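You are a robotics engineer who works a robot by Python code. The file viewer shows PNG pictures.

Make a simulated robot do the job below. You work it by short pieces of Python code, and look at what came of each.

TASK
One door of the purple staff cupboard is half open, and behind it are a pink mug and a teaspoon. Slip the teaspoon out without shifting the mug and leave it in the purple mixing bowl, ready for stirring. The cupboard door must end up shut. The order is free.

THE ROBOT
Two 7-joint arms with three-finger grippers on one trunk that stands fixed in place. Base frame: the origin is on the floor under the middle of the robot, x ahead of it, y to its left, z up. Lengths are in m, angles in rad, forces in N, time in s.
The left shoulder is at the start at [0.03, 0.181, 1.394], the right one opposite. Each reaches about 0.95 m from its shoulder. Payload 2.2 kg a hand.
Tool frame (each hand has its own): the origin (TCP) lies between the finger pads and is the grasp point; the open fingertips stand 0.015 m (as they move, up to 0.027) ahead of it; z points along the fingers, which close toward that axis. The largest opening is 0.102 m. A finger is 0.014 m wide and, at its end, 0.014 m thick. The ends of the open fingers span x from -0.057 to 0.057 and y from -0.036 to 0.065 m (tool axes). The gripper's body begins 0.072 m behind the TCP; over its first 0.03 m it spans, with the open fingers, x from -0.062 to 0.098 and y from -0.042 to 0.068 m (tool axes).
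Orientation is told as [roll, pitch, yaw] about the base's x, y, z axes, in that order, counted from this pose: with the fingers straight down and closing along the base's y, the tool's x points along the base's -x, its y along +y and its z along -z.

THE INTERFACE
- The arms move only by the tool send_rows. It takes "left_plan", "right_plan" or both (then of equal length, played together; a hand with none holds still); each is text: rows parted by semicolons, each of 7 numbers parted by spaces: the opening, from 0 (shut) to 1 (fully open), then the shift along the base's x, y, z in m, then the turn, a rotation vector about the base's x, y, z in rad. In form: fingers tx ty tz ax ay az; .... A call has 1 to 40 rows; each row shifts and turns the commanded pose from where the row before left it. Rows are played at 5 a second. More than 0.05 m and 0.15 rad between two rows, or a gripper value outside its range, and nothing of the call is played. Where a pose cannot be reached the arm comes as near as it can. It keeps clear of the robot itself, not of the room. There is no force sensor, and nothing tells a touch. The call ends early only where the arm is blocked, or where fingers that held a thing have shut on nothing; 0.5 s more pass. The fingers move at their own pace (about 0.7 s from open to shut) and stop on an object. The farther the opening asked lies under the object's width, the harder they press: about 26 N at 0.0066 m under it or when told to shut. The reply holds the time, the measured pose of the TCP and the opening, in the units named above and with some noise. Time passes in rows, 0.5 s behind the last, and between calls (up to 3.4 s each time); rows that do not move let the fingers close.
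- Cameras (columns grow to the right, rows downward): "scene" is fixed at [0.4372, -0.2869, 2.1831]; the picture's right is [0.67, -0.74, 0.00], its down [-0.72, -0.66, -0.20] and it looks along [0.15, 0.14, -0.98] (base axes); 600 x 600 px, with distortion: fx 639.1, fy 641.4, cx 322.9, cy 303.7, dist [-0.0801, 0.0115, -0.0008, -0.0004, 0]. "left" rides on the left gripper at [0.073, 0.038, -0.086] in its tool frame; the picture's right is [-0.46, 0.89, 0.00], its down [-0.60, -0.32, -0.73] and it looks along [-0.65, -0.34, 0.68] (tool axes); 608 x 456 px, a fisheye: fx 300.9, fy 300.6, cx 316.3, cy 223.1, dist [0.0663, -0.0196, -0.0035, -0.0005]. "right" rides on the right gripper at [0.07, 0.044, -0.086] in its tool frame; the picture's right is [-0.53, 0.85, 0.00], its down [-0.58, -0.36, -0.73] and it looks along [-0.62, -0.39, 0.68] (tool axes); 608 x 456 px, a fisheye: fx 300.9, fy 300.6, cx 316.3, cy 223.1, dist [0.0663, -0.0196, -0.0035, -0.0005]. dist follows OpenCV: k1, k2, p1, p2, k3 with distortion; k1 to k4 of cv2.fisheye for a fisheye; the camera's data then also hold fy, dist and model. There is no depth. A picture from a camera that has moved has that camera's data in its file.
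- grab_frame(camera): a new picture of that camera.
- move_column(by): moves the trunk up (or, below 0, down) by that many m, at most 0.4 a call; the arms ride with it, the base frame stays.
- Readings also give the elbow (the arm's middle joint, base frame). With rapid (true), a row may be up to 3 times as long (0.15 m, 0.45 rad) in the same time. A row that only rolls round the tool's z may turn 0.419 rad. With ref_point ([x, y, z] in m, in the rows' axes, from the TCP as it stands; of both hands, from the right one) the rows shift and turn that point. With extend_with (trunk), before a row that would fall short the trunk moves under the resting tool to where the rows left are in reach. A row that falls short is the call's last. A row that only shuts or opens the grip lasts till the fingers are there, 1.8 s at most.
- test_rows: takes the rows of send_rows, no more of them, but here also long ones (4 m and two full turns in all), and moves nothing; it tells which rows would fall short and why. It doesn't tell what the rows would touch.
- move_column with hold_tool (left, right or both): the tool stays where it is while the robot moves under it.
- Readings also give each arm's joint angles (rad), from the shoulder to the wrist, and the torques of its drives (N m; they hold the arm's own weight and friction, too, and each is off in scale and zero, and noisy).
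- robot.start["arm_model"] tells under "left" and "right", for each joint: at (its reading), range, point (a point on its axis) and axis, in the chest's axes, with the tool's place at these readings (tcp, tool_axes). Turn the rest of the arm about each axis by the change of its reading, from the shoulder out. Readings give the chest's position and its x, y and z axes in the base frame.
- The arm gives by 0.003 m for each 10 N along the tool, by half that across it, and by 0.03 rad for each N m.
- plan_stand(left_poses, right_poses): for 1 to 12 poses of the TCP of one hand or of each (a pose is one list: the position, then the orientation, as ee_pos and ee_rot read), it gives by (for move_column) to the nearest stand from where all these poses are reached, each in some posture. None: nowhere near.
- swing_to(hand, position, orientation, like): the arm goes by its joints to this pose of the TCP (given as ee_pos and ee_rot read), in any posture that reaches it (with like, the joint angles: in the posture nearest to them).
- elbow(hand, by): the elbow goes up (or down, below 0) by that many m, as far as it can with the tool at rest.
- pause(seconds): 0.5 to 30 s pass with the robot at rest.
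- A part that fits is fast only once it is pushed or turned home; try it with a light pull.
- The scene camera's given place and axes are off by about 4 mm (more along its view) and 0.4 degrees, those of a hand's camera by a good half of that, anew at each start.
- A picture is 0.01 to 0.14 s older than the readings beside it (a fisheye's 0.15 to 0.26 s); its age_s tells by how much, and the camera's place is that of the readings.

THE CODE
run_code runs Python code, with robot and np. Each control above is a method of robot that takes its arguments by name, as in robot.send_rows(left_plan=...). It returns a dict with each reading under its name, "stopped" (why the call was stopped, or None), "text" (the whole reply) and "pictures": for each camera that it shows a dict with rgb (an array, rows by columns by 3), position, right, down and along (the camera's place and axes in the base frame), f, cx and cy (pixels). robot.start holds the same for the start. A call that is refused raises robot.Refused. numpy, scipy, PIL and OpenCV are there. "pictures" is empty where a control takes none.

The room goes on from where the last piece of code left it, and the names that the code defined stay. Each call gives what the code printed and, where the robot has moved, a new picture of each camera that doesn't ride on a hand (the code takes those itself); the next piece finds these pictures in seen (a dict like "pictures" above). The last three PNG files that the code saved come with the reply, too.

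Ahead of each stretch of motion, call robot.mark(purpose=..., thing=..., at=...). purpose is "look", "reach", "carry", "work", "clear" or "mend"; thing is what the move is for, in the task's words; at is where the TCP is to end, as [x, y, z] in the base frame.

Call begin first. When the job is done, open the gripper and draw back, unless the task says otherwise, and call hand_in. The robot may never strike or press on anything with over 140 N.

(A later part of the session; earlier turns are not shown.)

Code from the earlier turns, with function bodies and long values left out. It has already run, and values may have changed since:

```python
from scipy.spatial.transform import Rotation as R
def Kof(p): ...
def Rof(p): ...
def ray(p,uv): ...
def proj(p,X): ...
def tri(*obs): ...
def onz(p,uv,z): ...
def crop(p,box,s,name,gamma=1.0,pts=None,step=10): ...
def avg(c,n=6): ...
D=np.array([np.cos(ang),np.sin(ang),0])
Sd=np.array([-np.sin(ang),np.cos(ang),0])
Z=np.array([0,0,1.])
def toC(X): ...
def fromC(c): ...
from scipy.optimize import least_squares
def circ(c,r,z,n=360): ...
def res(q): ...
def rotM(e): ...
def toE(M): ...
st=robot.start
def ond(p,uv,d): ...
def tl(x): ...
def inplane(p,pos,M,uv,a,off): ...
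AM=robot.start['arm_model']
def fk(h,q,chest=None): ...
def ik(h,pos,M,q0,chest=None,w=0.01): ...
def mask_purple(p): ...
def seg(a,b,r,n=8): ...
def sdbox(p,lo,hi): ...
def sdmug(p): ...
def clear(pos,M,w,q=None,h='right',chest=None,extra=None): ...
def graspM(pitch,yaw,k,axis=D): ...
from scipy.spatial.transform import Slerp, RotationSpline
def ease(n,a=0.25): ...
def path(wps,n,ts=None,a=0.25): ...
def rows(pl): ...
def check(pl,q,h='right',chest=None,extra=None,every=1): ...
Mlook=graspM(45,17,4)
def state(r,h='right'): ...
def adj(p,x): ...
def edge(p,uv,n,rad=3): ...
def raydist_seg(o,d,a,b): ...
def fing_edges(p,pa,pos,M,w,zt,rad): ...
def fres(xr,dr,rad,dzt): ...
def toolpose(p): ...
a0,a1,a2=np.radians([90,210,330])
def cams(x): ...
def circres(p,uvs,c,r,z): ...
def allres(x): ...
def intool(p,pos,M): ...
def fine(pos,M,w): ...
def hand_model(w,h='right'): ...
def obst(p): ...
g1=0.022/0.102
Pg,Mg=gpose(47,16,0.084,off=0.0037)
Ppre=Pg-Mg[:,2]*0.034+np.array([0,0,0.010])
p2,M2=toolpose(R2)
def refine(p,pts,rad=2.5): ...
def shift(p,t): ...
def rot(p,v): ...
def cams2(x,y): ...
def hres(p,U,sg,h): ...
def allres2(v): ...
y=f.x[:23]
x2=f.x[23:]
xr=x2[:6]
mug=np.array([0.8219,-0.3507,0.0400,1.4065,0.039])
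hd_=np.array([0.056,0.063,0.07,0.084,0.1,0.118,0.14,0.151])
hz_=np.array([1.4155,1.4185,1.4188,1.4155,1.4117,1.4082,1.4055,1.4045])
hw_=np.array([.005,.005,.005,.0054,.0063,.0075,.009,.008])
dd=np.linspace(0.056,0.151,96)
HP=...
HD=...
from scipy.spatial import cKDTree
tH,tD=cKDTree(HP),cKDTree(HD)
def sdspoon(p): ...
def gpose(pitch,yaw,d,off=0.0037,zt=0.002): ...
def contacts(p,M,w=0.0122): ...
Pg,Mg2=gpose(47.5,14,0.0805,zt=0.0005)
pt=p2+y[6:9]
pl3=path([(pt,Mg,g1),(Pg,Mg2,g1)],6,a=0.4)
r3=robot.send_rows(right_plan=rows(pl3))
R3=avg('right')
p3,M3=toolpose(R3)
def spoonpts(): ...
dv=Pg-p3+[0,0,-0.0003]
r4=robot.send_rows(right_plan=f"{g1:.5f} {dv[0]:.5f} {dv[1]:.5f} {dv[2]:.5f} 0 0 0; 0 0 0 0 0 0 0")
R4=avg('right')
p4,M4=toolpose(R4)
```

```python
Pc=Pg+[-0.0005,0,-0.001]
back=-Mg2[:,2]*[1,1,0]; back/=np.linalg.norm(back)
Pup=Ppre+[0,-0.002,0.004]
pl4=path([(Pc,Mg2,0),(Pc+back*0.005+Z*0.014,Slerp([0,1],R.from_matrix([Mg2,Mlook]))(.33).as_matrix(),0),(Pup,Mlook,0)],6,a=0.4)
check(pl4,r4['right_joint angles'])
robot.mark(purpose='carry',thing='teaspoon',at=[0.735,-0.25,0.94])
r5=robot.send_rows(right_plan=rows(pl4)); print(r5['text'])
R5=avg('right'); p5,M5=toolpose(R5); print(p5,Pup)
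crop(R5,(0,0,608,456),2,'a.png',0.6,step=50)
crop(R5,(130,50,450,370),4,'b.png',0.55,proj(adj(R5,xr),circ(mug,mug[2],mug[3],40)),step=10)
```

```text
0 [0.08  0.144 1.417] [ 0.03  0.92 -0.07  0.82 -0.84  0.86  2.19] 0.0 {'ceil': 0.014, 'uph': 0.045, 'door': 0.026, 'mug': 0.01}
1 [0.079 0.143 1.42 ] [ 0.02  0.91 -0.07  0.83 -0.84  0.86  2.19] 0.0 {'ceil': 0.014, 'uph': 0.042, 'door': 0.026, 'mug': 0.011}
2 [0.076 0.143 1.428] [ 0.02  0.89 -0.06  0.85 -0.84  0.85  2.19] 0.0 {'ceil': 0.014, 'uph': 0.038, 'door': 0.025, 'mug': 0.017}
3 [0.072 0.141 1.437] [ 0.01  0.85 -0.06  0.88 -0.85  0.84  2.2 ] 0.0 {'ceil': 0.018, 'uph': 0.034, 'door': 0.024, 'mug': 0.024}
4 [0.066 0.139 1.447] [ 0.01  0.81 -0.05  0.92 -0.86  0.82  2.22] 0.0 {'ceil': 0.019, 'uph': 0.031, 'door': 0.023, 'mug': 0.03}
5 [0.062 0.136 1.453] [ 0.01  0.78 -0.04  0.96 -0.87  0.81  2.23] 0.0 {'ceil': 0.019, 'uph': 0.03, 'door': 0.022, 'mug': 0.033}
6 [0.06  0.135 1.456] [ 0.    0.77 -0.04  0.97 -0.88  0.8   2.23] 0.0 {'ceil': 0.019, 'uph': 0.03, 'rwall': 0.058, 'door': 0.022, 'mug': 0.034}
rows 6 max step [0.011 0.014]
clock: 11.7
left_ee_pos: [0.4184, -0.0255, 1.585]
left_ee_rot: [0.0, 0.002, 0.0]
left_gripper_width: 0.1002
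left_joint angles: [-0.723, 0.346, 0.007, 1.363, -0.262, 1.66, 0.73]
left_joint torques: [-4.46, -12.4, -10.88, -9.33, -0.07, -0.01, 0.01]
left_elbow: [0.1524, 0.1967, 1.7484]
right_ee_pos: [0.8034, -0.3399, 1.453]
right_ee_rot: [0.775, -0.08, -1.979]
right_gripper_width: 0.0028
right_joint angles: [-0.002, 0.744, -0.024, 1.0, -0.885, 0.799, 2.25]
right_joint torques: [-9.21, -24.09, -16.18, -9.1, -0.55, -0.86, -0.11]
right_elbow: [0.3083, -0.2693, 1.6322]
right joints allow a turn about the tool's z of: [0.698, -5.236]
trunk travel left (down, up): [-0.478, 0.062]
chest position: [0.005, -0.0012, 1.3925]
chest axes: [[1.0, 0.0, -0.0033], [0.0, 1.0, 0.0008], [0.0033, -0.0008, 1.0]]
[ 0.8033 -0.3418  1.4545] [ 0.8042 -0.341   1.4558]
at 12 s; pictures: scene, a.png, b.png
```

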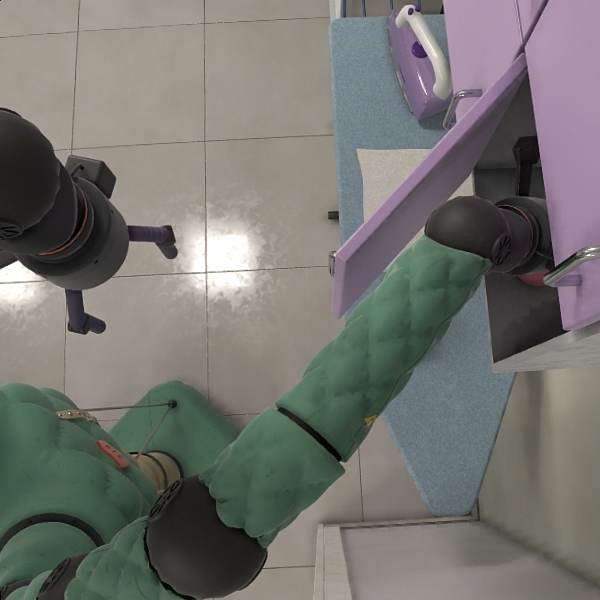

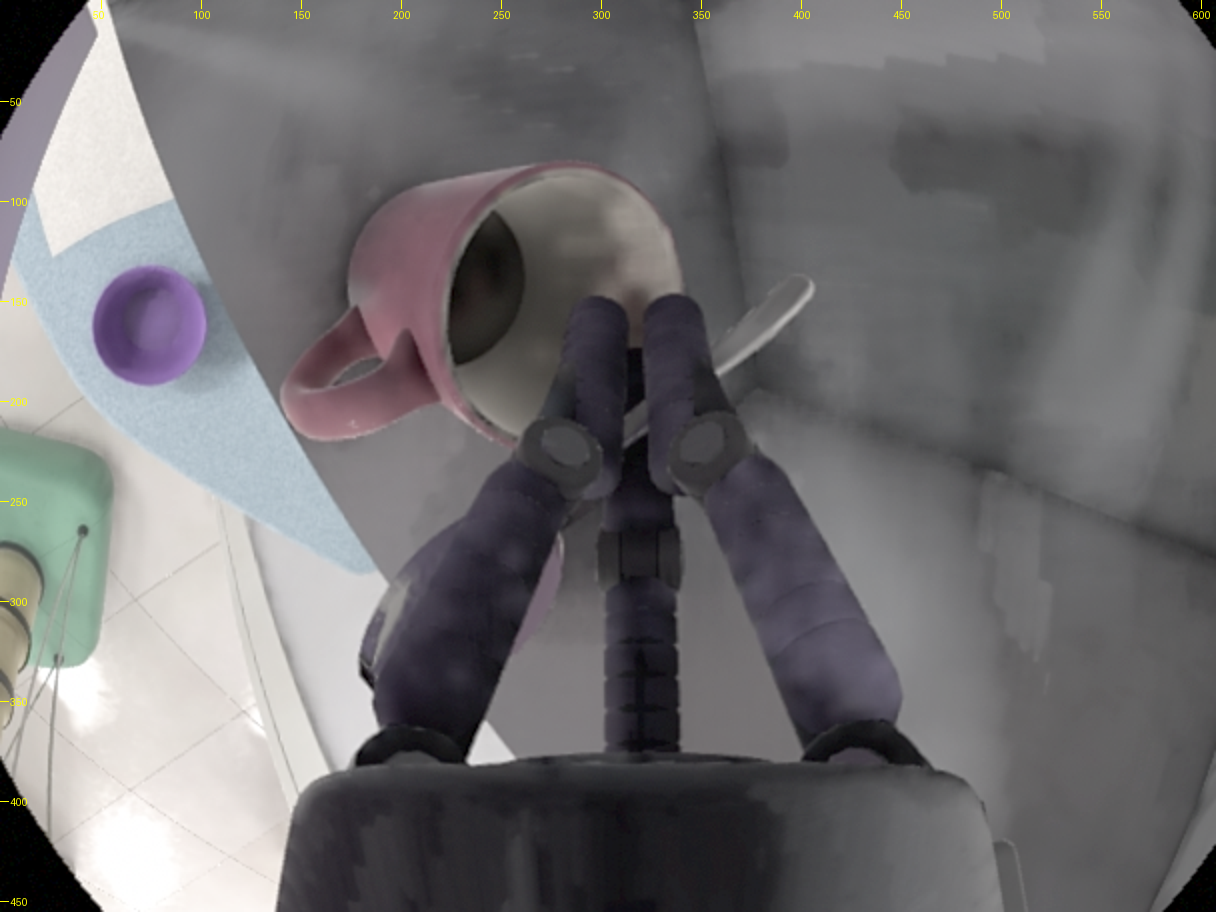

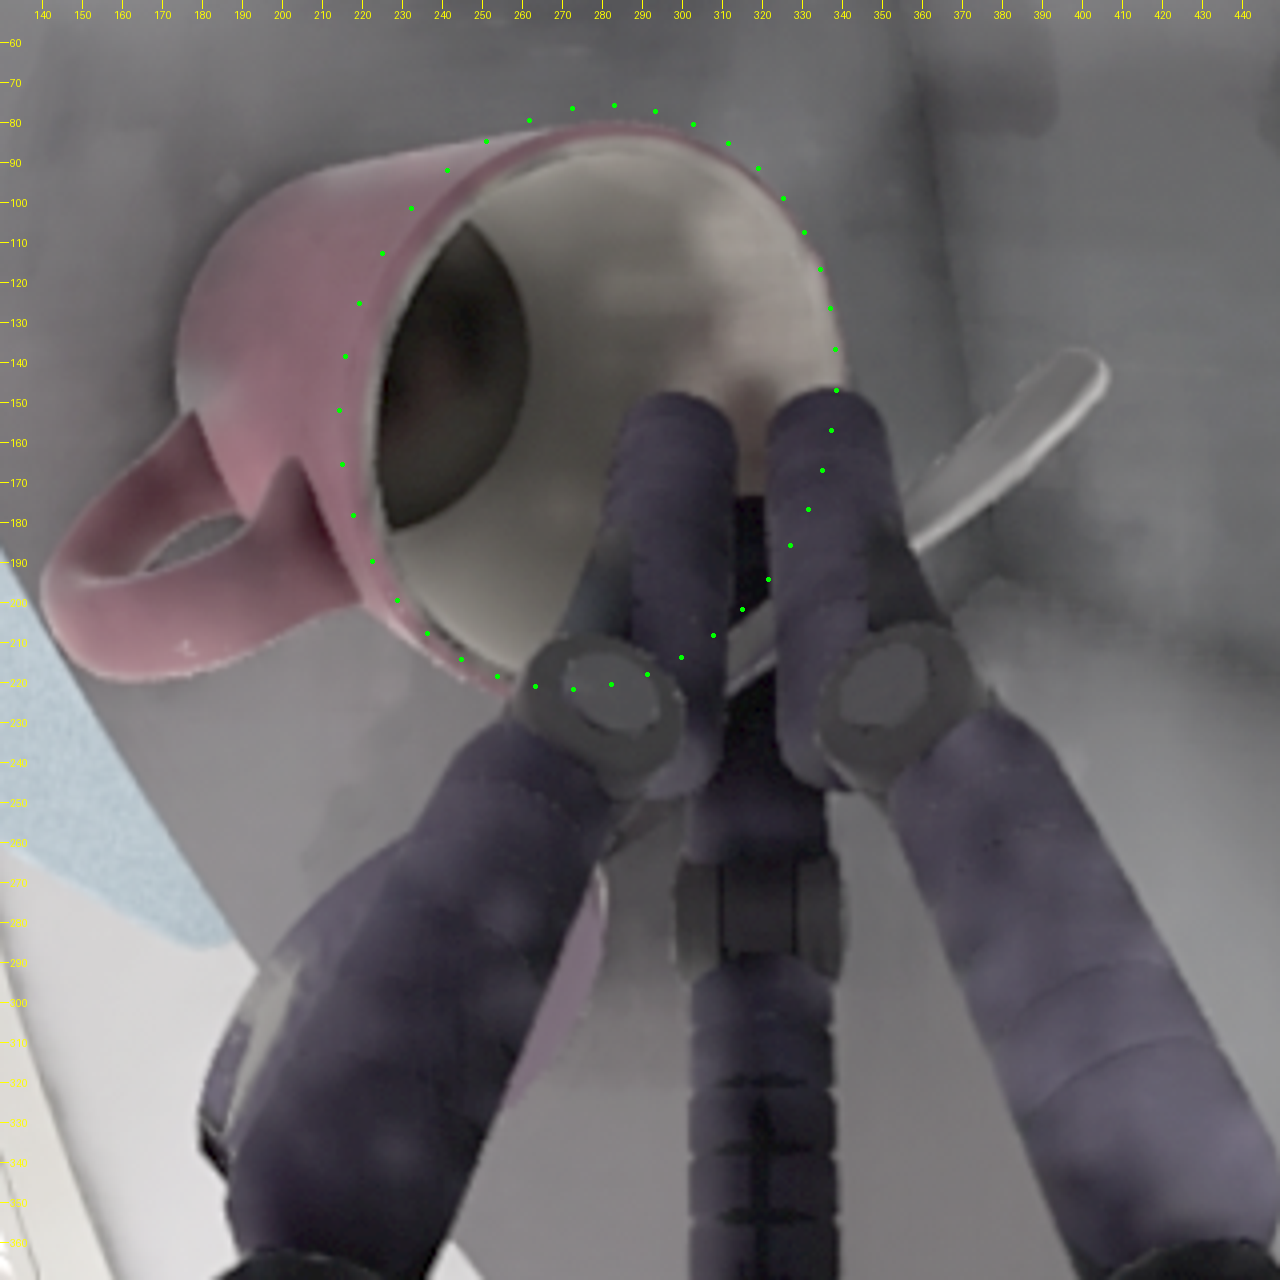

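```python
Ct=intool(adj(R5,xr),p5,M5)
ref=np.array([0.081,0.1405,1.416])
def sp_tool(v,c):
    X=(fromC(c)-p4)@M4; X0=(fromC(ref)-p4)@M4
    return R.from_rotvec(v[3:6]).apply(X-X0)+X0+v[:3]
cl=HP[1::3]; e210=np.array([np.cos(a1),np.sin(a1),0])
tt=np.linspace(0,6.283,300); HE=np.stack([0.033+0.0235*np.cos(tt),0.1408+0.0138*np.sin(tt),1.4145+0.0015*np.cos(tt)],1)
def dpl(P2,u):
    a=P2[:-1];b=P2[1:]; t=np.clip(((u-a)*(b-a)).sum(1)/((b-a)**2).sum(1),0,1); return np.linalg.norm(a+t[:,None]*(b-a)-u,axis=1).min()
def sres(v):
    o=list((proj(Ct,sp_tool(v,[0.1518,0.1413,1.4045]))[0]-(403,138.5))/1.5)+list((proj(Ct,sp_tool(v,[0.0097,0.1408,1.413]))[0]-(182,339))/4)
    P2=proj(Ct,sp_tool(v,cl)); o+=[dpl(P2,np.array(u))/1.5 for u in [(316,212.5),(360,177),(380,160),(281,262)]]
    P2=proj(Ct,sp_tool(v,HE)); o+=[dpl(P2,np.array(u))/2.5 for u in [(231,258),(212,271),(195,292),(183,316),(281,275),(274,300),(258,325)]]
    X=sp_tool(v,cl); o+=[(X[i]@e210-0.0025)/0.001 for i in [12,25,40]]
    return np.array(o)
axl=D@M4
best=[]
for roll in [-1.3,1.3]:
    f=least_squares(sres,np.r_[0,0,0,axl*roll],x_scale=[.001]*3+[.05]*3); best.append(f)
    print(f.cost,f.x,np.round(f.fun,1)); 
    print('tip',sp_tool(f.x,[0.0097,0.1408,1.413]),'end',sp_tool(f.x,[0.1518,0.1413,1.4045]), 'world',toC(sp_tool(f.x,[[0.0097,0.1408,1.413],[0.1518,0.1413,1.4045],ref])@M4.T+p4))
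vs=min(best,key=lambda f:f.cost).x
crop(R5,(130,50,450,370),4,'b.png',0.55,proj(Ct,sp_tool(vs,np.vstack([cl[::4],HE[::10]]))),step=10)
```

```text
14.382152189624763 [ 0.0008 -0.0006 -0.0039  0.3341 -0.6031 -0.8293] [ 0.2 -0.4  1.4  1.8  1.8  0.5  0.1  4.2  0.1  0.1  0.3  0.   0.8  0.9
  0.6 -0.1 -0.   0.7]
tip [ 0.0085 -0.0501 -0.0542] end [-0.0244  0.0396  0.0514] world [[0.0078 0.1269 1.4222]
 [0.1486 0.1418 1.4067]
 [0.0778 0.1404 1.4184]]
68.29548768926632 [-0.0008 -0.0012 -0.0073 -0.4753  1.0531  1.3338] [-1.  -2.4 -3.4  2.5  6.3  0.1  1.9  3.3  2.   0.7  2.   4.8  2.4  1.8
  0.1  3.5  2.  -0.4]
tip [ 0.0249 -0.0348 -0.0631] end [-0.0208  0.0395  0.0494] world [[0.0067 0.1456 1.4373]
 [0.146  0.1448 1.4078]
 [0.0757 0.1382 1.4207]]
at 12 s; pictures: b.png
```

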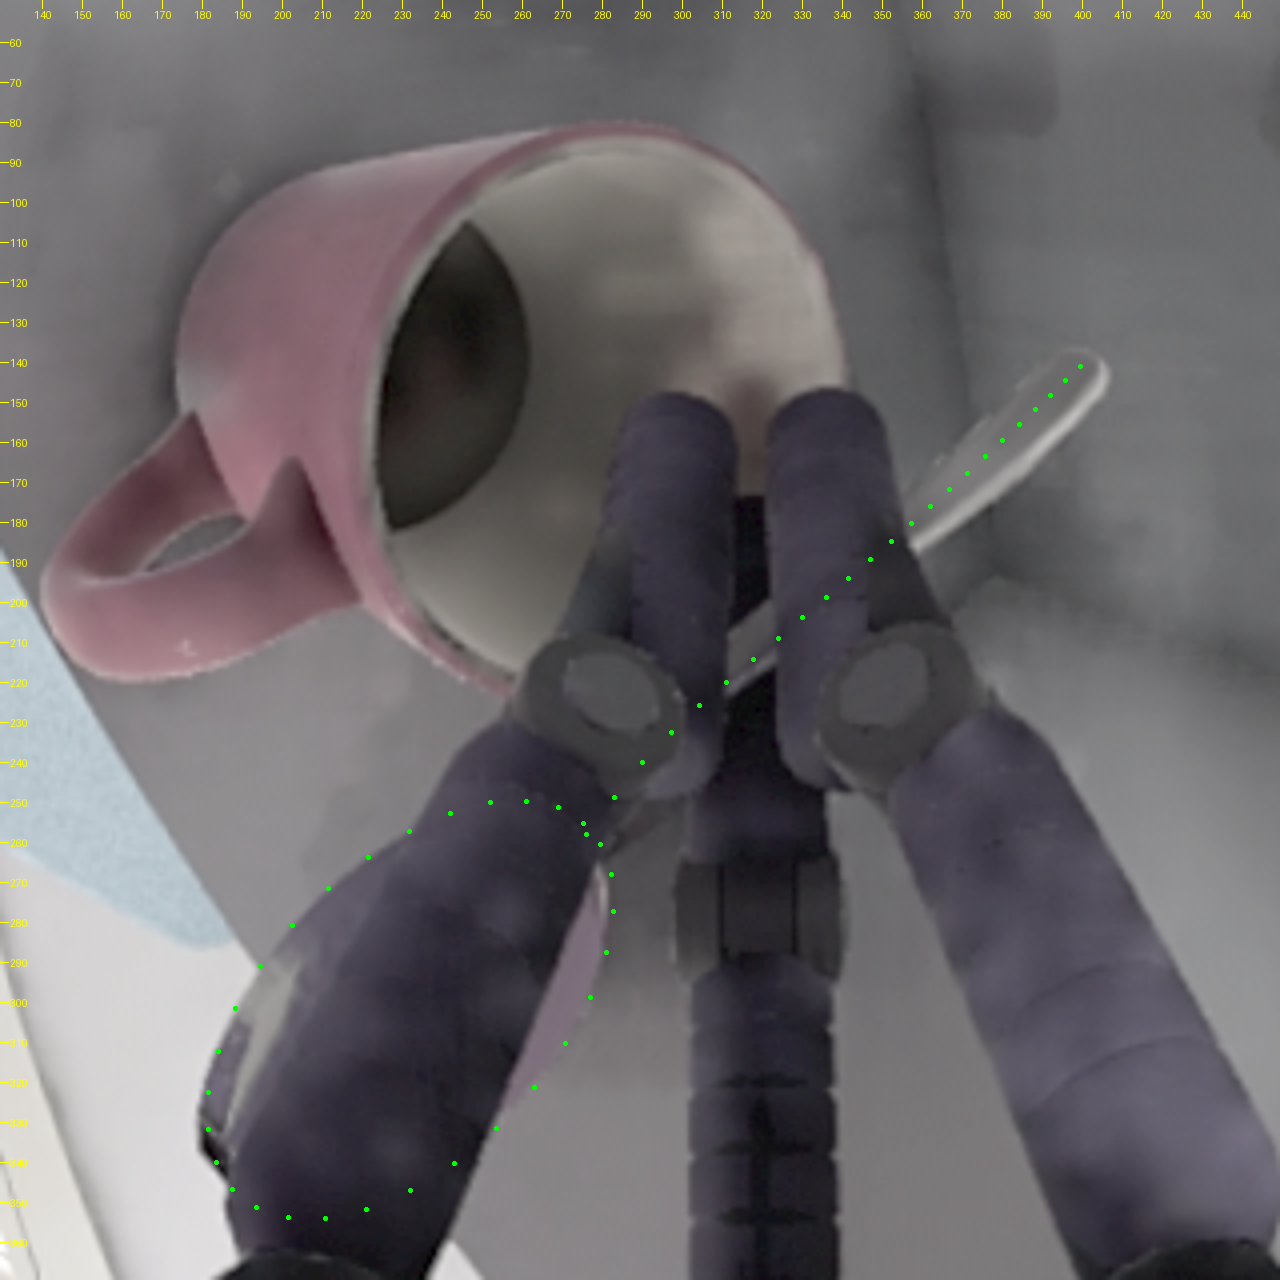

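```python
from scipy.optimize import minimize
BC=np.array([0.7145,-0.2423]); BZ=0.9305; B0=0.8825
def mkbowl():
    global tB
    t=np.linspace(0,1,200); pr=np.stack([0.029+0.024*(1-(1-t)**1.6),B0-0.001+(BZ-B0)*t],1)
    tB=cKDTree(np.vstack([np.stack([np.linspace(0,0.029,80),np.full(80,B0-0.001)],1),pr]))
mkbowl()
def sdbowl(p): return tB.query(np.stack([np.hypot(*(p[:,:2]-BC).T),p[:,2]],1))[0]-0.0012
SPh=sp_tool(vs,HD); SPn=sp_tool(vs,HP); SPc=sp_tool(vs,cl); tipT=sp_tool(vs,[0.0097,0.1408,1.413]); endT=sp_tool(vs,[0.1518,0.1413,1.4045])
extra=np.c_[np.vstack([SPh[::6],SPn[::9]]),np.full(len(SPh[::6])+len(SPn[::9]),0.002)]
HM=np.vstack([np.vstack(hand_model(0.007)),hand_model(0.024)[0]])
def relpose(az,e,roll,Lc,dz):
    ax=(endT-tipT)/np.linalg.norm(endT-tipT); c=e210-ax*(ax@e210); c/=np.linalg.norm(c); A=np.stack([ax,c,np.cross(ax,c)],1)
    az,e,roll=np.radians([az,e,roll]); u=np.array([np.cos(az),np.sin(az),0]); aw=u*np.cos(e)+Z*np.sin(e); cw=R.from_rotvec(aw*roll).apply(np.cross(u,Z))
    M=np.stack([aw,cw,np.cross(aw,cw)],1)@A.T
    i=np.argmin(abs((SPc-tipT)@ax-Lc)); return np.r_[BC,BZ+dz]+u*0.053-M@SPc[i],M
def evalrel(p,M):
    H=HM[:,:3]@M.T+p; a=SPh@M.T+p; b=SPn@M.T+p
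    return dict(hand=(sdbowl(H)-HM[:,3]).min(),head=sdbowl(a).min()-.001,handle=sdbowl(b).min()-.001,low=a[:,2].min()-B0,pitch=np.degrees(np.arcsin(-M[2,2]))/1000)
for roll in [0,15,30,45]:
  for e in [8,12,16,20]:
    for Lc in [0.092,0.097]:
        p,M=relpose(-20,e,roll,Lc,0.006); print(roll,e,Lc,{k:round(v*1000,1) for k,v in evalrel(p,M).items()})
```

```text
0 8 0.092 {'hand': np.float64(-7.7), 'head': np.float64(11.2), 'handle': np.float64(2.7), 'low': np.float64(30.7), 'pitch': np.float64(33.8)}
0 8 0.097 {'hand': np.float64(-7.4), 'head': np.float64(6.4), 'handle': np.float64(2.5), 'low': np.float64(30.2), 'pitch': np.float64(33.8)}
0 12 0.092 {'hand': np.float64(-8.2), 'head': np.float64(10.0), 'handle': np.float64(2.6), 'low': np.float64(25.5), 'pitch': np.float64(29.8)}
0 12 0.097 {'hand': np.float64(-7.9), 'head': np.float64(5.2), 'handle': np.float64(2.4), 'low': np.float64(24.7), 'pitch': np.float64(29.8)}
0 16 0.092 {'hand': np.float64(-8.1), 'head': np.float64(8.7), 'handle': np.float64(2.5), 'low': np.float64(20.4), 'pitch': np.float64(25.8)}
0 16 0.097 {'hand': np.float64(-7.9), 'head': np.float64(3.9), 'handle': np.float64(2.4), 'low': np.float64(19.2), 'pitch': np.float64(25.8)}
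0 20 0.092 {'hand': np.float64(-11.2), 'head': np.float64(7.5), 'handle': np.float64(2.4), 'low': np.float64(15.3), 'pitch': np.float64(21.8)}
0 20 0.097 {'hand': np.float64(-8.1), 'head': np.float64(2.6), 'handle': np.float64(2.2), 'low': np.float64(13.7), 'pitch': np.float64(21.8)}
15 8 0.092 {'hand': np.float64(-8.0), 'head': np.float64(11.1), 'handle': np.float64(2.9), 'low': np.float64(31.3), 'pitch': np.float64(33.7)}
15 8 0.097 {'hand': np.float64(-6.3), 'head': np.float64(6.3), 'handle': np.float64(2.7), 'low': np.float64(31.0), 'pitch': np.float64(33.7)}
15 12 0.092 {'hand': np.float64(-7.9), 'head': np.float64(9.9), 'handle': np.float64(2.8), 'low': np.float64(26.1), 'pitch': np.float64(29.8)}
15 12 0.097 {'hand': np.float64(-6.5), 'head': np.float64(5.1), 'handle': np.float64(2.7), 'low': np.float64(25.4), 'pitch': np.float64(29.8)}
15 16 0.092 {'hand': np.float64(-7.4), 'head': np.float64(8.6), 'handle': np.float64(2.8), 'low': np.float64(20.8), 'pitch': np.float64(25.8)}
15 16 0.097 {'hand': np.float64(-8.0), 'head': np.float64(3.8), 'handle': np.float64(2.6), 'low': np.float64(19.8), 'pitch': np.float64(25.8)}
15 20 0.092 {'hand': np.float64(-10.2), 'head': np.float64(7.4), 'handle': np.float64(2.7), 'low': np.float64(15.6), 'pitch': np.float64(21.8)}
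15 20 0.097 {'hand': np.float64(-8.1), 'head': np.float64(2.5), 'handle': np.float64(2.5), 'low': np.float64(14.2), 'pitch': np.float64(21.8)}
30 8 0.092 {'hand': np.float64(-7.8), 'head': np.float64(11.0), 'handle': np.float64(3.2), 'low': np.float64(32.8), 'pitch': np.float64(30.7)}
30 8 0.097 {'hand': np.float64(-4.9), 'head': np.float64(6.2), 'handle': np.float64(3.1), 'low': np.float64(32.6), 'pitch': np.float64(30.7)}
30 12 0.092 {'hand': np.float64(-8.1), 'head': np.float64(9.8), 'handle': np.float64(3.2), 'low': np.float64(27.3), 'pitch': np.float64(26.9)}
30 12 0.097 {'hand': np.float64(-6.5), 'head': np.float64(5.0), 'handle': np.float64(3.1), 'low': np.float64(26.8), 'pitch': np.float64(26.9)}
30 16 0.092 {'hand': np.float64(-7.9), 'head': np.float64(8.5), 'handle': np.float64(3.1), 'low': np.float64(21.9), 'pitch': np.float64(23.0)}
30 16 0.097 {'hand': np.float64(-8.1), 'head': np.float64(3.7), 'handle': np.float64(3.0), 'low': np.float64(21.0), 'pitch': np.float64(23.0)}
30 20 0.092 {'hand': np.float64(-11.4), 'head': np.float64(7.3), 'handle': np.float64(3.0), 'low': np.float64(16.5), 'pitch': np.float64(19.2)}
30 20 0.097 {'hand': np.float64(-8.0), 'head': np.float64(2.5), 'handle': np.float64(2.9), 'low': np.float64(15.2), 'pitch': np.float64(19.2)}
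45 8 0.092 {'hand': np.float64(-6.9), 'head': np.float64(11.0), 'handle': np.float64(3.7), 'low': np.float64(34.7), 'pitch': np.float64(25.0)}
45 8 0.097 {'hand': np.float64(-5.0), 'head': np.float64(6.2), 'handle': np.float64(3.6), 'low': np.float64(34.6), 'pitch': np.float64(25.0)}
45 12 0.092 {'hand': np.float64(-8.0), 'head': np.float64(9.7), 'handle': np.float64(3.6), 'low': np.float64(29.0), 'pitch': np.float64(21.4)}
45 12 0.097 {'hand': np.float64(-6.6), 'head': np.float64(5.0), 'handle': np.float64(3.6), 'low': np.float64(28.5), 'pitch': np.float64(21.4)}
45 16 0.092 {'hand': np.float64(-10.5), 'head': np.float64(8.4), 'handle': np.float64(3.6), 'low': np.float64(23.3), 'pitch': np.float64(17.8)}
45 16 0.097 {'hand': np.float64(-8.1), 'head': np.float64(3.7), 'handle': np.float64(3.5), 'low': np.float64(22.5), 'pitch': np.float64(17.8)}
45 20 0.092 {'hand': np.float64(-11.4), 'head': np.float64(7.2), 'handle': np.float64(3.5), 'low': np.float64(17.6), 'pitch': np.float64(14.2)}
45 20 0.097 {'hand': np.float64(-7.6), 'head': np.float64(2.4), 'handle': np.float64(3.4), 'low': np.float64(16.5), 'pitch': np.float64(14.2)}
at 12 s; pictures: none, as the robot has not moved
```

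```python
HM=np.vstack([np.vstack(hand_model(0.007)),hand_model(0.020)[0]])
res_=[]
for roll in [-15,0,15,30]:
  for e in [12,15,18,21,24]:
    for Lc in [0.094,0.097,0.1,0.102]:
        for dz in np.arange(0.004,0.04,0.001):
            p,M=relpose(-20,e,roll,Lc,dz); v=evalrel(p,M)
            if v['hand']>0.003:
                res_.append((roll,e,Lc,round(dz,3),[round(float(x)*1000,1) for x in v.values()])); break
for r_ in res_: print(*r_)
```

```text
-15 12 0.094 0.039 [3.1, 20.9, 34.9, 58.3, 26.9]
-15 12 0.097 0.036 [3.2, 16.3, 31.9, 54.7, 26.9]
-15 12 0.1 0.024 [3.1, 6.9, 20.0, 42.1, 26.9]
-15 12 0.102 0.021 [3.7, 4.2, 16.9, 38.7, 26.9]
-15 15 0.097 0.039 [3.2, 16.1, 34.4, 53.7, 24.1]
-15 15 0.1 0.031 [3.0, 8.9, 26.5, 44.9, 24.1]
-15 15 0.102 0.025 [3.2, 5.3, 20.6, 38.4, 24.1]
-15 18 0.1 0.039 [3.3, 11.7, 33.8, 48.7, 21.2]
-15 18 0.102 0.032 [3.1, 7.0, 27.0, 41.1, 21.2]
0 12 0.094 0.038 [3.8, 19.9, 34.2, 57.2, 29.8]
0 12 0.097 0.035 [3.1, 15.3, 31.2, 53.7, 29.8]
0 12 0.1 0.026 [3.1, 7.6, 22.2, 44.2, 29.8]
0 12 0.102 0.022 [3.3, 4.4, 18.1, 39.9, 29.8]
0 15 0.094 0.039 [3.7, 18.6, 34.9, 54.2, 26.8]
0 15 0.097 0.038 [3.7, 15.3, 33.8, 52.6, 26.8]
0 15 0.1 0.035 [3.4, 10.7, 30.8, 48.9, 26.8]
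0 15 0.102 0.026 [3.1, 5.5, 21.9, 39.5, 26.8]
0 18 0.097 0.039 [3.3, 14.5, 34.4, 49.4, 23.8]
0 18 0.1 0.038 [3.6, 11.1, 33.3, 47.6, 23.8]
0 18 0.102 0.035 [3.1, 7.9, 30.3, 44.1, 23.8]
0 21 0.102 0.039 [3.6, 9.2, 33.6, 43.8, 20.8]
15 12 0.094 0.034 [3.5, 17.2, 30.6, 53.8, 29.8]
15 12 0.097 0.033 [3.6, 13.9, 29.5, 52.4, 29.8]
15 12 0.1 0.03 [3.3, 9.5, 26.5, 49.0, 29.8]
15 12 0.102 0.023 [3.1, 4.6, 19.4, 41.7, 29.8]
15 15 0.094 0.035 [3.6, 16.3, 31.4, 50.8, 26.8]
15 15 0.097 0.034 [3.3, 13.0, 30.3, 49.2, 26.8]
15 15 0.1 0.032 [3.0, 9.2, 28.2, 46.6, 26.8]
15 15 0.102 0.03 [3.2, 6.4, 26.2, 44.3, 26.8]
15 18 0.094 0.036 [3.8, 16.2, 32.0, 47.7, 23.8]
15 18 0.097 0.035 [3.1, 12.9, 30.9, 46.0, 23.8]
15 18 0.1 0.034 [3.0, 9.6, 29.9, 44.3, 23.8]
15 18 0.102 0.033 [3.3, 7.3, 28.8, 42.8, 23.8]
15 21 0.094 0.036 [3.3, 16.7, 31.6, 43.7, 20.8]
15 21 0.097 0.036 [3.1, 13.7, 31.5, 42.8, 20.8]
15 21 0.1 0.036 [3.4, 10.7, 31.3, 42.0, 20.8]
15 21 0.102 0.035 [3.1, 8.7, 30.3, 40.4, 20.8]
15 24 0.094 0.036 [3.0, 18.0, 31.1, 39.7, 17.8]
15 24 0.097 0.037 [3.3, 15.2, 31.9, 39.7, 17.8]
15 24 0.1 0.037 [3.1, 12.2, 31.8, 38.7, 17.8]
15 24 0.102 0.037 [3.4, 10.2, 31.7, 38.0, 17.8]
30 12 0.094 0.031 [3.4, 15.4, 28.0, 52.1, 26.9]
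30 12 0.097 0.03 [3.4, 12.2, 27.0, 50.8, 26.9]
30 12 0.1 0.028 [3.6, 8.4, 24.9, 48.5, 26.9]
30 12 0.102 0.024 [3.2, 4.9, 20.9, 44.2, 26.9]
30 15 0.094 0.031 [3.0, 14.7, 27.9, 47.9, 24.0]
30 15 0.097 0.031 [3.5, 11.7, 27.8, 47.4, 24.0]
30 15 0.1 0.029 [3.1, 8.1, 25.7, 44.9, 24.0]
30 15 0.102 0.027 [3.3, 5.8, 23.7, 42.6, 24.0]
30 18 0.094 0.032 [3.8, 15.3, 28.6, 44.7, 21.1]
30 18 0.097 0.032 [3.8, 12.3, 28.5, 44.1, 21.1]
30 18 0.1 0.031 [3.6, 9.2, 27.4, 42.4, 21.1]
30 18 0.102 0.029 [3.2, 7.0, 25.4, 40.0, 21.1]
30 21 0.094 0.032 [3.8, 16.4, 28.3, 40.6, 18.2]
30 21 0.097 0.032 [3.3, 13.4, 28.1, 39.8, 18.2]
30 21 0.1 0.032 [3.6, 10.3, 28.0, 39.0, 18.2]
30 21 0.102 0.031 [3.4, 8.1, 27.0, 37.5, 18.2]
30 24 0.094 0.032 [3.9, 16.9, 27.9, 36.5, 15.3]
30 24 0.097 0.033 [4.0, 14.2, 28.7, 36.5, 15.3]
30 24 0.1 0.033 [3.8, 11.2, 28.5, 35.6, 15.3]
30 24 0.102 0.032 [3.2, 8.8, 27.5, 33.9, 15.3]
at 12 s; pictures: none, as the robot has not moved
```

```python
comT=sp_tool(vs,[0.07,0.1408,1.412])
res_=[]
for roll in [-30,-15,0,15,30,45]:
  for e in [0,3,5,7,9,11]:
    for Lc in [0.094,0.097,0.099,0.101]:
        for dz in np.arange(0.003,0.04,0.001):
            p,M=relpose(-20,e,roll,Lc,dz); v=evalrel(p,M)
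            if v['hand']>0.002:
                res_.append((round(float((M@comT+p)[2]-BZ)*1000,1),roll,e,Lc,round(dz,3),[round(float(x)*1000,1) for x in v.values()])); break
for Lc in [0.094,0.097,0.099,0.101]:
    for r_ in sorted([x for x in res_ if x[3]==Lc])[:12]: print(*r_)
    print()
```

```text
19.9 -15 0 0.094 0.02 [2.3, 18.6, 16.5, 54.6, 38.4]
20.1 -15 3 0.094 0.022 [2.0, 17.0, 18.5, 52.9, 35.5]
20.3 -30 3 0.094 0.022 [2.1, 17.6, 18.6, 53.7, 29.6]
21.1 -30 0 0.094 0.021 [2.7, 19.9, 17.6, 56.4, 32.2]
22.6 0 0 0.094 0.023 [2.1, 20.4, 19.5, 57.7, 41.7]
22.6 45 11 0.094 0.03 [2.4, 15.4, 27.6, 54.2, 22.3]
22.8 0 3 0.094 0.025 [2.1, 18.7, 21.6, 55.9, 38.7]
22.8 30 11 0.094 0.03 [2.6, 15.4, 27.1, 52.5, 27.8]
22.9 30 9 0.094 0.029 [2.0, 16.1, 26.1, 54.3, 29.7]
23.8 45 9 0.094 0.03 [2.8, 16.7, 27.6, 57.2, 24.1]
23.9 -15 5 0.094 0.027 [2.0, 18.6, 23.5, 55.4, 33.6]
24.0 45 7 0.094 0.029 [2.3, 17.8, 26.6, 59.1, 25.9]

15.4 -15 7 0.097 0.02 [2.1, 10.2, 16.4, 45.5, 31.7]
16.5 -30 7 0.097 0.021 [2.5, 11.0, 17.4, 47.3, 26.0]
16.7 -15 5 0.097 0.02 [2.6, 11.6, 16.4, 48.1, 33.6]
17.0 -15 3 0.097 0.019 [2.1, 12.7, 15.4, 49.8, 35.5]
17.1 -15 9 0.097 0.023 [2.0, 10.6, 19.3, 45.8, 29.8]
17.2 -30 9 0.097 0.023 [2.2, 10.8, 19.2, 46.6, 24.3]
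17.5 45 0 0.097 0.018 [2.0, 15.4, 15.4, 57.9, 32.1]
17.8 -30 5 0.097 0.021 [2.6, 12.6, 17.4, 49.9, 27.8]
18.9 -15 0 0.097 0.019 [2.4, 15.8, 15.4, 53.7, 38.4]
19.1 -30 3 0.097 0.021 [2.7, 14.6, 17.5, 52.5, 29.6]
19.2 0 7 0.097 0.024 [2.7, 12.2, 20.5, 49.5, 34.8]
19.5 0 5 0.097 0.023 [2.5, 13.2, 19.5, 51.2, 36.8]

11.7 30 0 0.099 0.012 [2.1, 9.4, 9.0, 50.0, 38.3]
12.7 15 3 0.099 0.015 [2.2, 8.3, 11.7, 46.9, 38.7]
12.7 45 0 0.099 0.013 [2.1, 10.4, 10.4, 53.2, 32.1]
12.7 45 3 0.099 0.015 [2.4, 8.5, 12.5, 50.9, 29.5]
13.3 45 5 0.099 0.017 [2.1, 7.9, 14.5, 50.1, 27.7]
13.5 -30 11 0.099 0.021 [2.0, 7.3, 17.1, 41.5, 22.5]
13.8 -15 9 0.099 0.02 [2.6, 7.4, 16.2, 42.5, 29.8]
13.8 15 0 0.099 0.014 [2.6, 10.6, 10.6, 50.1, 41.7]
14.2 -15 7 0.099 0.019 [2.1, 7.9, 15.3, 44.2, 31.7]
14.5 -15 11 0.099 0.022 [2.2, 7.5, 18.1, 41.7, 27.9]
14.9 -30 9 0.099 0.021 [2.4, 8.0, 17.2, 44.2, 24.3]
15.5 -15 5 0.099 0.019 [2.3, 9.3, 15.3, 47.0, 33.6]

7.8 30 3 0.101 0.01 [2.2, 4.1, 7.0, 43.9, 35.4]
8.4 30 5 0.101 0.012 [2.1, 3.9, 9.0, 42.9, 33.5]
8.9 15 7 0.101 0.014 [2.3, 4.0, 10.6, 40.2, 34.7]
8.9 45 7 0.101 0.014 [2.0, 4.0, 11.5, 44.0, 25.9]
9.0 45 0 0.101 0.009 [2.1, 6.3, 6.4, 49.4, 32.1]
9.4 45 5 0.101 0.013 [2.2, 4.2, 10.5, 46.1, 27.7]
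9.5 15 9 0.101 0.016 [2.0, 4.3, 12.6, 39.3, 32.7]
9.5 45 9 0.101 0.016 [2.3, 4.5, 13.5, 42.9, 24.1]
9.8 45 3 0.101 0.012 [2.3, 5.1, 9.5, 48.1, 29.5]
9.9 30 0 0.101 0.01 [2.6, 6.7, 6.9, 48.2, 38.3]
9.9 30 7 0.101 0.015 [2.1, 4.2, 12.0, 42.9, 31.6]
10.3 15 5 0.101 0.014 [2.8, 4.6, 10.6, 43.1, 36.7]
at 12 s; pictures: none, as the robot has not moved
```

```python
HM=np.vstack([np.vstack(hand_model(0.007)),hand_model(0.017)[0]])
Prel,Mrel=relpose(-12,9,-8,0.099,0.02); print(Prel,evalrel(Prel,Mrel),Mrel[:,2])
Phov=Prel+[-0.003,-0.003,0.045]
def yawd(M,a): return R.from_rotvec([0,0,np.radians(a)]).as_matrix()@M
def sl(A,B,t): return Slerp([0,1],R.from_matrix([A,B]))(t).as_matrix()
Ma=yawd(Mlook,8); Mb=sl(yawd(Mlook,22),Mrel,0.15)
wps=[(Pup,Mlook,0),(np.array([0.73,-0.33,1.455]),Ma,0),(np.array([0.635,-0.318,1.40]),Mb,0),(np.array([0.625,-0.312,1.19]),sl(Mb,Mrel,0.65),0),(Phov,Mrel,0)]
pl5=path(wps,24,ts=np.array([0,0.17,0.37,0.67,1]))
q=check(pl5,r5['right_joint angles'],extra=extra)
print(robot.test_rows(right_plan=rows(pl5))['text'])
```

```text
[ 0.7433 -0.242   0.9441] {'hand': np.float64(0.0019510282896659159), 'head': np.float64(0.007326707243267973), 'handle': np.float64(0.016264372477696194), 'low': np.float64(0.04242507289769715), 'pitch': np.float64(0.03154442976305754)} [ 0.7783 -0.3472 -0.5232]
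0 [0.06  0.135 1.456] [ 0.    0.77 -0.03  0.97 -0.88  0.8   2.23] 0.0 {'ceil': 0.019, 'uph': 0.03, 'rwall': 0.058, 'door': 0.022, 'mug': 0.034}
1 [0.056 0.132 1.456] [ 0.    0.74 -0.02  1.   -0.88  0.79  2.24] 0.0 {'ceil': 0.022, 'uph': 0.029, 'rwall': 0.055, 'door': 0.022, 'mug': 0.032}
2 [0.049 0.128 1.456] [ 0.01  0.7  -0.01  1.05 -0.89  0.77  2.25] 0.0 {'ceil': 0.026, 'uph': 0.028, 'rwall': 0.05, 'door': 0.023, 'mug': 0.029}
3 [0.04  0.12  1.456] [ 0.01  0.65  0.01  1.12 -0.9   0.73  2.26] 0.0 {'ceil': 0.028, 'uph': 0.03, 'rwall': 0.042, 'door': 0.024, 'mug': 0.027}
4 [0.027 0.111 1.456] [ 0.01  0.58  0.03  1.2  -0.91  0.69  2.27] 0.0 {'ceil': 0.029, 'uph': 0.035, 'rwall': 0.033, 'door': 0.023, 'mug': 0.028}
5 [0.011 0.099 1.455] [ 0.02  0.5   0.06  1.3  -0.92  0.65  2.26] 0.0 {'ceil': 0.034, 'uph': 0.046, 'rwall': 0.026, 'door': 0.02, 'mug': 0.037}
6 [-0.009  0.084  1.454] [ 0.03  0.41  0.08  1.41 -0.93  0.58  2.24] 0.0 {'ceil': 0.043, 'rwall': 0.024, 'door': 0.017, 'mug': 0.043}
7 [-0.032  0.065  1.445] [ 0.04  0.31  0.11  1.54 -0.95  0.5   2.23] 0.0 {'rwall': 0.038, 'door': 0.013, 'mug': 0.049}
8 [-0.056  0.046  1.429] [ 0.07  0.22  0.16  1.66 -1.01  0.41  2.23] 0.0 {'rwall': 0.055, 'door': 0.009}
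9 [-0.073  0.034  1.41 ] [ 0.09  0.15  0.22  1.74 -1.12  0.33  2.27] 0.0 {'rwall': 0.052, 'door': 0.006}
10 [-0.078  0.031  1.388] [ 0.11  0.11  0.32  1.73 -1.28  0.28  2.38] 0.0 {'rwall': 0.054, 'door': 0.002}
11 [-0.081  0.029  1.358] [ 0.13  0.02  0.56  1.63 -1.54  0.26  2.58] 0.0 {'rwall': 0.056, 'floor': 0.045, 'door': -0.002}
12 [-0.083  0.028  1.321] [ 0.15 -0.09  0.86  1.48 -1.79  0.27  2.79] 0.0 {'rwall': 0.056, 'floor': 0.021, 'door': -0.006}
13 [-0.084  0.028  1.28 ] [ 0.17 -0.15  1.12  1.33 -2.02  0.31  2.98] 0.0 {'rwall': 0.058, 'floor': 0.025, 'door': -0.011}
14 [-0.086  0.027  1.238] [ 0.19 -0.23  1.44  1.08 -2.09  0.33  3.  ] 0.0 {'floor': 0.056, 'door': -0.015}
15 [-0.087  0.028  1.2  ] [ 0.2  -0.24  1.66  0.87 -2.12  0.36  3.  ] 0.001 {'door': 0.021}
16 [-0.088  0.031  1.166] [ 0.2  -0.12  1.66  0.8  -2.13  0.42  3.  ] 0.004 {'door': 0.059}
17 [-0.086  0.042  1.133] [ 0.19  0.02  1.66  0.69 -2.14  0.46  3.  ] 0.005 {'door': 0.054}
18 [-0.082  0.059  1.101] [ 0.18  0.19  1.66  0.54 -2.16  0.48  3.  ] 0.006 {'door': 0.051}
19 [-0.076  0.081  1.07 ] [ 0.18  0.38  1.66  0.33 -2.17  0.5   3.  ] 0.006 {}
20 [-0.069  0.104  1.043] [ 0.17  0.59  1.66  0.09 -2.19  0.49  3.  ] 0.004 {}
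21 [-0.063  0.124  1.022] [ 0.16  0.74  1.56  0.03 -2.19  0.5   3.  ] 0.002 {}
22 [-0.059  0.14   1.006] [ 0.16  0.86  1.45  0.03 -2.2   0.51  3.  ] 0.002 {}
23 [-0.055  0.151  0.995] [ 0.15  0.95  1.36  0.03 -2.2   0.52  3.  ] 0.002 {}
24 [-0.054  0.157  0.989] [ 0.15  1.    1.31  0.03 -2.2   0.53  3.  ] 0.002 {}
rows 24 max step [0.041 0.073]
right hand would fall short: row 16, 17, 18 (row 16: joint 3, 7 at its end (1 is at the shoulder); short by 0.033 m and 0.035 rad; another posture of the arm reaches the last pose; with extend_with the robot looks for a place from which the rows are in reach)
at 12 s; pictures: scene
```

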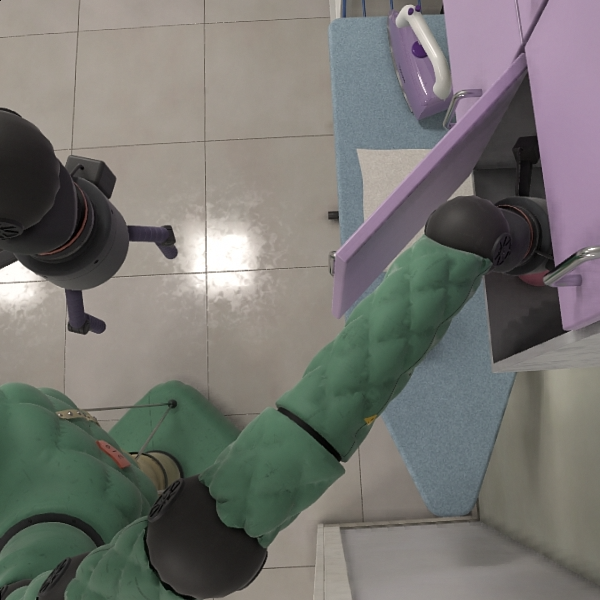

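```python
from scipy.optimize import brentq
J0,_=fk('right',r5['right_joint angles']); Ach=np.array(st['chest axes']).T
ax1=Ach@np.array(AM['right']['axis'][0]); ax1/=np.linalg.norm(ax1)
def inplane_yaw(p,M):
    n=np.cross(ax1,p-J0[0]); return brentq(lambda a:yawd(M,a)[:,2]@n,-60,70)
Prel,Mrel=relpose(0,9,-5,0.099,0.021); a=inplane_yaw(Prel,Mrel); print(a)
AZ=a; Prel,Mrel=relpose(AZ,9,-5,0.099,0.021); print(Prel,evalrel(Prel,Mrel),Mrel[:,2])
Phov=Prel+[-0.003,-0.003,0.04]
pb=np.array([0.61,-0.325,1.43]); pc_=np.array([0.595,-0.325,1.31]); pd=np.array([0.615,-0.315,1.17])
Mb=yawd(Mlook,inplane_yaw(pb,Mlook)-4); Mc_=sl(Mb,Mrel,0.2); Mc_=yawd(Mc_,inplane_yaw(pc_,Mc_)); Md=sl(Mb,Mrel,0.55); Md=yawd(Md,inplane_yaw(pd,Md))
wps=[(Pup,Mlook,0),(np.array([0.715,-0.327,1.455]),yawd(Mlook,8),0),(pb,Mb,0),(pc_,Mc_,0),(pd,Md,0),(Phov,Mrel,0)]
pl5=path(wps,25,ts=np.array([0,0.18,0.37,0.53,0.7,1]),a=0.2)
q=check(pl5,r5['right_joint angles'],extra=extra)
print(robot.test_rows(right_plan=rows(pl5+[(Prel,Mrel,0)]))['text'])
```

```text
5.327734306903298
[ 0.7418 -0.2333  0.9454] {'hand': np.float64(0.0022473113851773094), 'head': np.float64(0.007660247570584208), 'handle': np.float64(0.01729000885000003), 'low': np.float64(0.0434491506303456), 'pitch': np.float64(0.03210495832953314)} [ 0.8445 -0.0655 -0.5315]
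0 [0.06  0.135 1.456] [ 0.    0.77 -0.03  0.97 -0.88  0.8   2.23] 0.0 {'ceil': 0.019, 'uph': 0.03, 'rwall': 0.058, 'door': 0.022, 'mug': 0.034}
1 [0.055 0.132 1.456] [ 0.    0.74 -0.02  1.   -0.88  0.79  2.24] 0.0 {'ceil': 0.022, 'uph': 0.029, 'rwall': 0.055, 'door': 0.022, 'mug': 0.032}
2 [0.047 0.127 1.456] [ 0.    0.7  -0.01  1.06 -0.9   0.77  2.26] 0.0 {'ceil': 0.028, 'uph': 0.03, 'rwall': 0.05, 'door': 0.021, 'mug': 0.028}
3 [0.035 0.119 1.456] [ 0.    0.63  0.02  1.14 -0.92  0.74  2.29] 0.0 {'ceil': 0.028, 'uph': 0.034, 'rwall': 0.042, 'door': 0.02, 'mug': 0.026}
4 [0.019 0.108 1.456] [ 0.    0.56  0.05  1.23 -0.95  0.7   2.32] 0.0 {'ceil': 0.031, 'uph': 0.043, 'rwall': 0.035, 'door': 0.019, 'mug': 0.031}
5 [0.    0.093 1.455] [ 0.    0.46  0.07  1.34 -0.97  0.65  2.33] 0.0 {'ceil': 0.04, 'uph': 0.057, 'rwall': 0.028, 'door': 0.016, 'mug': 0.043}
6 [-0.018  0.077  1.455] [ 0.02  0.38  0.09  1.45 -0.95  0.58  2.27] 0.0 {'ceil': 0.046, 'rwall': 0.03, 'door': 0.015, 'mug': 0.048}
7 [-0.04   0.056  1.452] [ 0.06  0.28  0.09  1.58 -0.86  0.48  2.11] 0.0 {'ceil': 0.058, 'rwall': 0.04, 'door': 0.016}
8 [-0.063  0.034  1.446] [ 0.11  0.2   0.08  1.71 -0.67  0.38  1.84] 0.0 {'rwall': 0.05, 'door': 0.019}
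9 [-0.081  0.016  1.438] [ 0.16  0.16  0.06  1.81 -0.4   0.31  1.48] 0.0 {'rwall': 0.049, 'door': 0.023}
10 [-0.09   0.007  1.426] [ 0.19  0.14  0.05  1.85 -0.17  0.28  1.18] 0.0 {'rwall': 0.052, 'door': 0.026, 'wall': 0.054}
11 [-0.095  0.003  1.398] [ 0.23  0.14  0.08  1.9  -0.06  0.2   1.01] 0.0 {'rwall': 0.054, 'door': 0.028, 'wall': 0.051}
12 [-0.098 -0.001  1.357] [0.26 0.16 0.13 1.95 0.01 0.06 0.9 ] 0.0 {'rwall': 0.054, 'floor': 0.055, 'door': 0.028, 'wall': 0.05}
13 [-0.099 -0.002  1.315] [ 0.28  0.2   0.19  1.97 -0.01 -0.09  0.89] 0.0 {'rwall': 0.053, 'floor': 0.041, 'door': 0.027, 'wall': 0.049}
14 [-0.099 -0.     1.276] [ 0.3   0.25  0.24  1.98  0.02 -0.23  0.84] 0.0 {'rwall': 0.058, 'floor': 0.045, 'door': 0.023, 'wall': 0.048}
15 [-0.097  0.005  1.236] [ 0.31  0.33  0.28  1.96  0.02 -0.36  0.8 ] 0.0 {'door': 0.016, 'wall': 0.045}
16 [-0.094  0.013  1.196] [ 0.33  0.42  0.32  1.92  0.01 -0.48  0.77] 0.0 {'door': 0.022, 'wall': 0.048}
17 [-0.092  0.022  1.161] [ 0.34  0.51  0.36  1.87 -0.   -0.57  0.74] 0.0 {'door': 0.054, 'wall': 0.058}
18 [-0.088  0.035  1.128] [ 0.34  0.6   0.38  1.8  -0.01 -0.64  0.71] 0.0 {}
19 [-0.084  0.052  1.096] [ 0.34  0.71  0.38  1.72 -0.01 -0.69  0.68] 0.0 {}
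20 [-0.079  0.074  1.066] [ 0.32  0.81  0.38  1.62 -0.01 -0.71  0.65] 0.0 {}
21 [-0.074  0.099  1.038] [ 0.31  0.93  0.37  1.51 -0.01 -0.72  0.62] 0.0 {}
22 [-0.069  0.123  1.016] [ 0.29  1.03  0.35  1.42  0.   -0.71  0.6 ] 0.0 {}
23 [-0.065  0.142  1.001] [ 0.28  1.1   0.33  1.34  0.02 -0.69  0.58] 0.0 {}
24 [-0.062  0.155  0.991] [ 0.26  1.16  0.31  1.28  0.03 -0.68  0.56] 0.0 {}
25 [-0.061  0.162  0.985] [ 0.26  1.18  0.3   1.25  0.03 -0.67  0.55] 0.0 {}
rows 26 max step [0.042 0.121]
every row is in reach
at 12 s; pictures: scene
```

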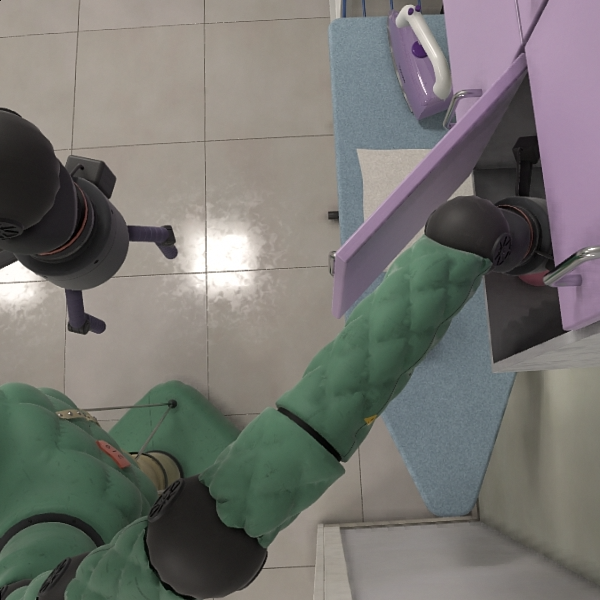

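```python
pd=np.array([0.612,-0.322,1.17]); Md=yawd(Md,inplane_yaw(pd,Md))
wps=[(Pup,Mlook,0),(np.array([0.715,-0.331,1.455]),yawd(Mlook,8),0),(pb,Mb,0),(pc_,Mc_,0),(pd,Md,0),(Phov,Mrel,0)]
pl5=path(wps,25,ts=np.array([0,0.18,0.37,0.53,0.7,1]),a=0.2)
mn=min(min(clear(p,M,0.007,extra=extra).values()) for p,M,g in pl5); txt=robot.test_rows(right_plan=rows(pl5))['text']; print(mn,txt)
if mn>0.015 and 'every row' in txt:
    robot.mark(purpose='carry',thing='teaspoon',at=Prel.round(4).tolist())
    r6=robot.send_rows(right_plan=rows(pl5)); print(r6['text'])
    R6=avg('right'); p6,M6=toolpose(R6); print(p6,Phov); L6=avg('left'); S6=avg('scene')
    crop(R6,(0,0,608,456),2,'a.png',0.7,proj(adj(R6,xr),circ(BC,0.054,BZ,40)),step=50)
    crop(L6,(210,85,340,195),8,'b.png',0.7,step=10)
    crop(S6,(350,190,570,380),5,'c.png',0.7,step=10)
```

```text
rows 25 max step [0.042 0.121]
0.018 every row is in reach
rows 25 max step [0.042 0.121]
clock: 18.6
left_ee_pos: [0.4185, -0.0255, 1.585]
left_ee_rot: [0.0, 0.002, 0.0]
left_gripper_width: 0.1002
left_joint angles: [-0.723, 0.344, 0.007, 1.365, -0.264, 1.658, 0.73]
left_joint torques: [-4.67, -12.84, -10.82, -9.18, -0.05, 0.02, 0.03]
left_elbow: [0.1524, 0.1967, 1.7484]
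right_ee_pos: [0.7383, -0.2347, 0.9828]
right_ee_rot: [0.917, -0.498, -1.294]
right_gripper_width: 0.0028
right_joint angles: [0.257, 1.211, 0.234, 1.318, 0.031, -0.695, 0.557]
right_joint torques: [-8.43, -23.51, -13.34, -4.73, -0.49, -1.34, -0.02]
right_elbow: [0.3828, -0.2851, 1.4113]
right joints allow a turn about the tool's z of: [2.443, -3.491]
trunk travel left (down, up): [-0.478, 0.062]
chest position: [0.0051, -0.0011, 1.3927]
chest axes: [[1.0, 0.0, -0.0034], [0.0, 1.0, 0.0008], [0.0034, -0.0008, 1.0]]
[ 0.7378 -0.2354  0.982 ] [ 0.7388 -0.2363  0.9854]
at 19 s; pictures: scene, a.png, b.png, c.png
```

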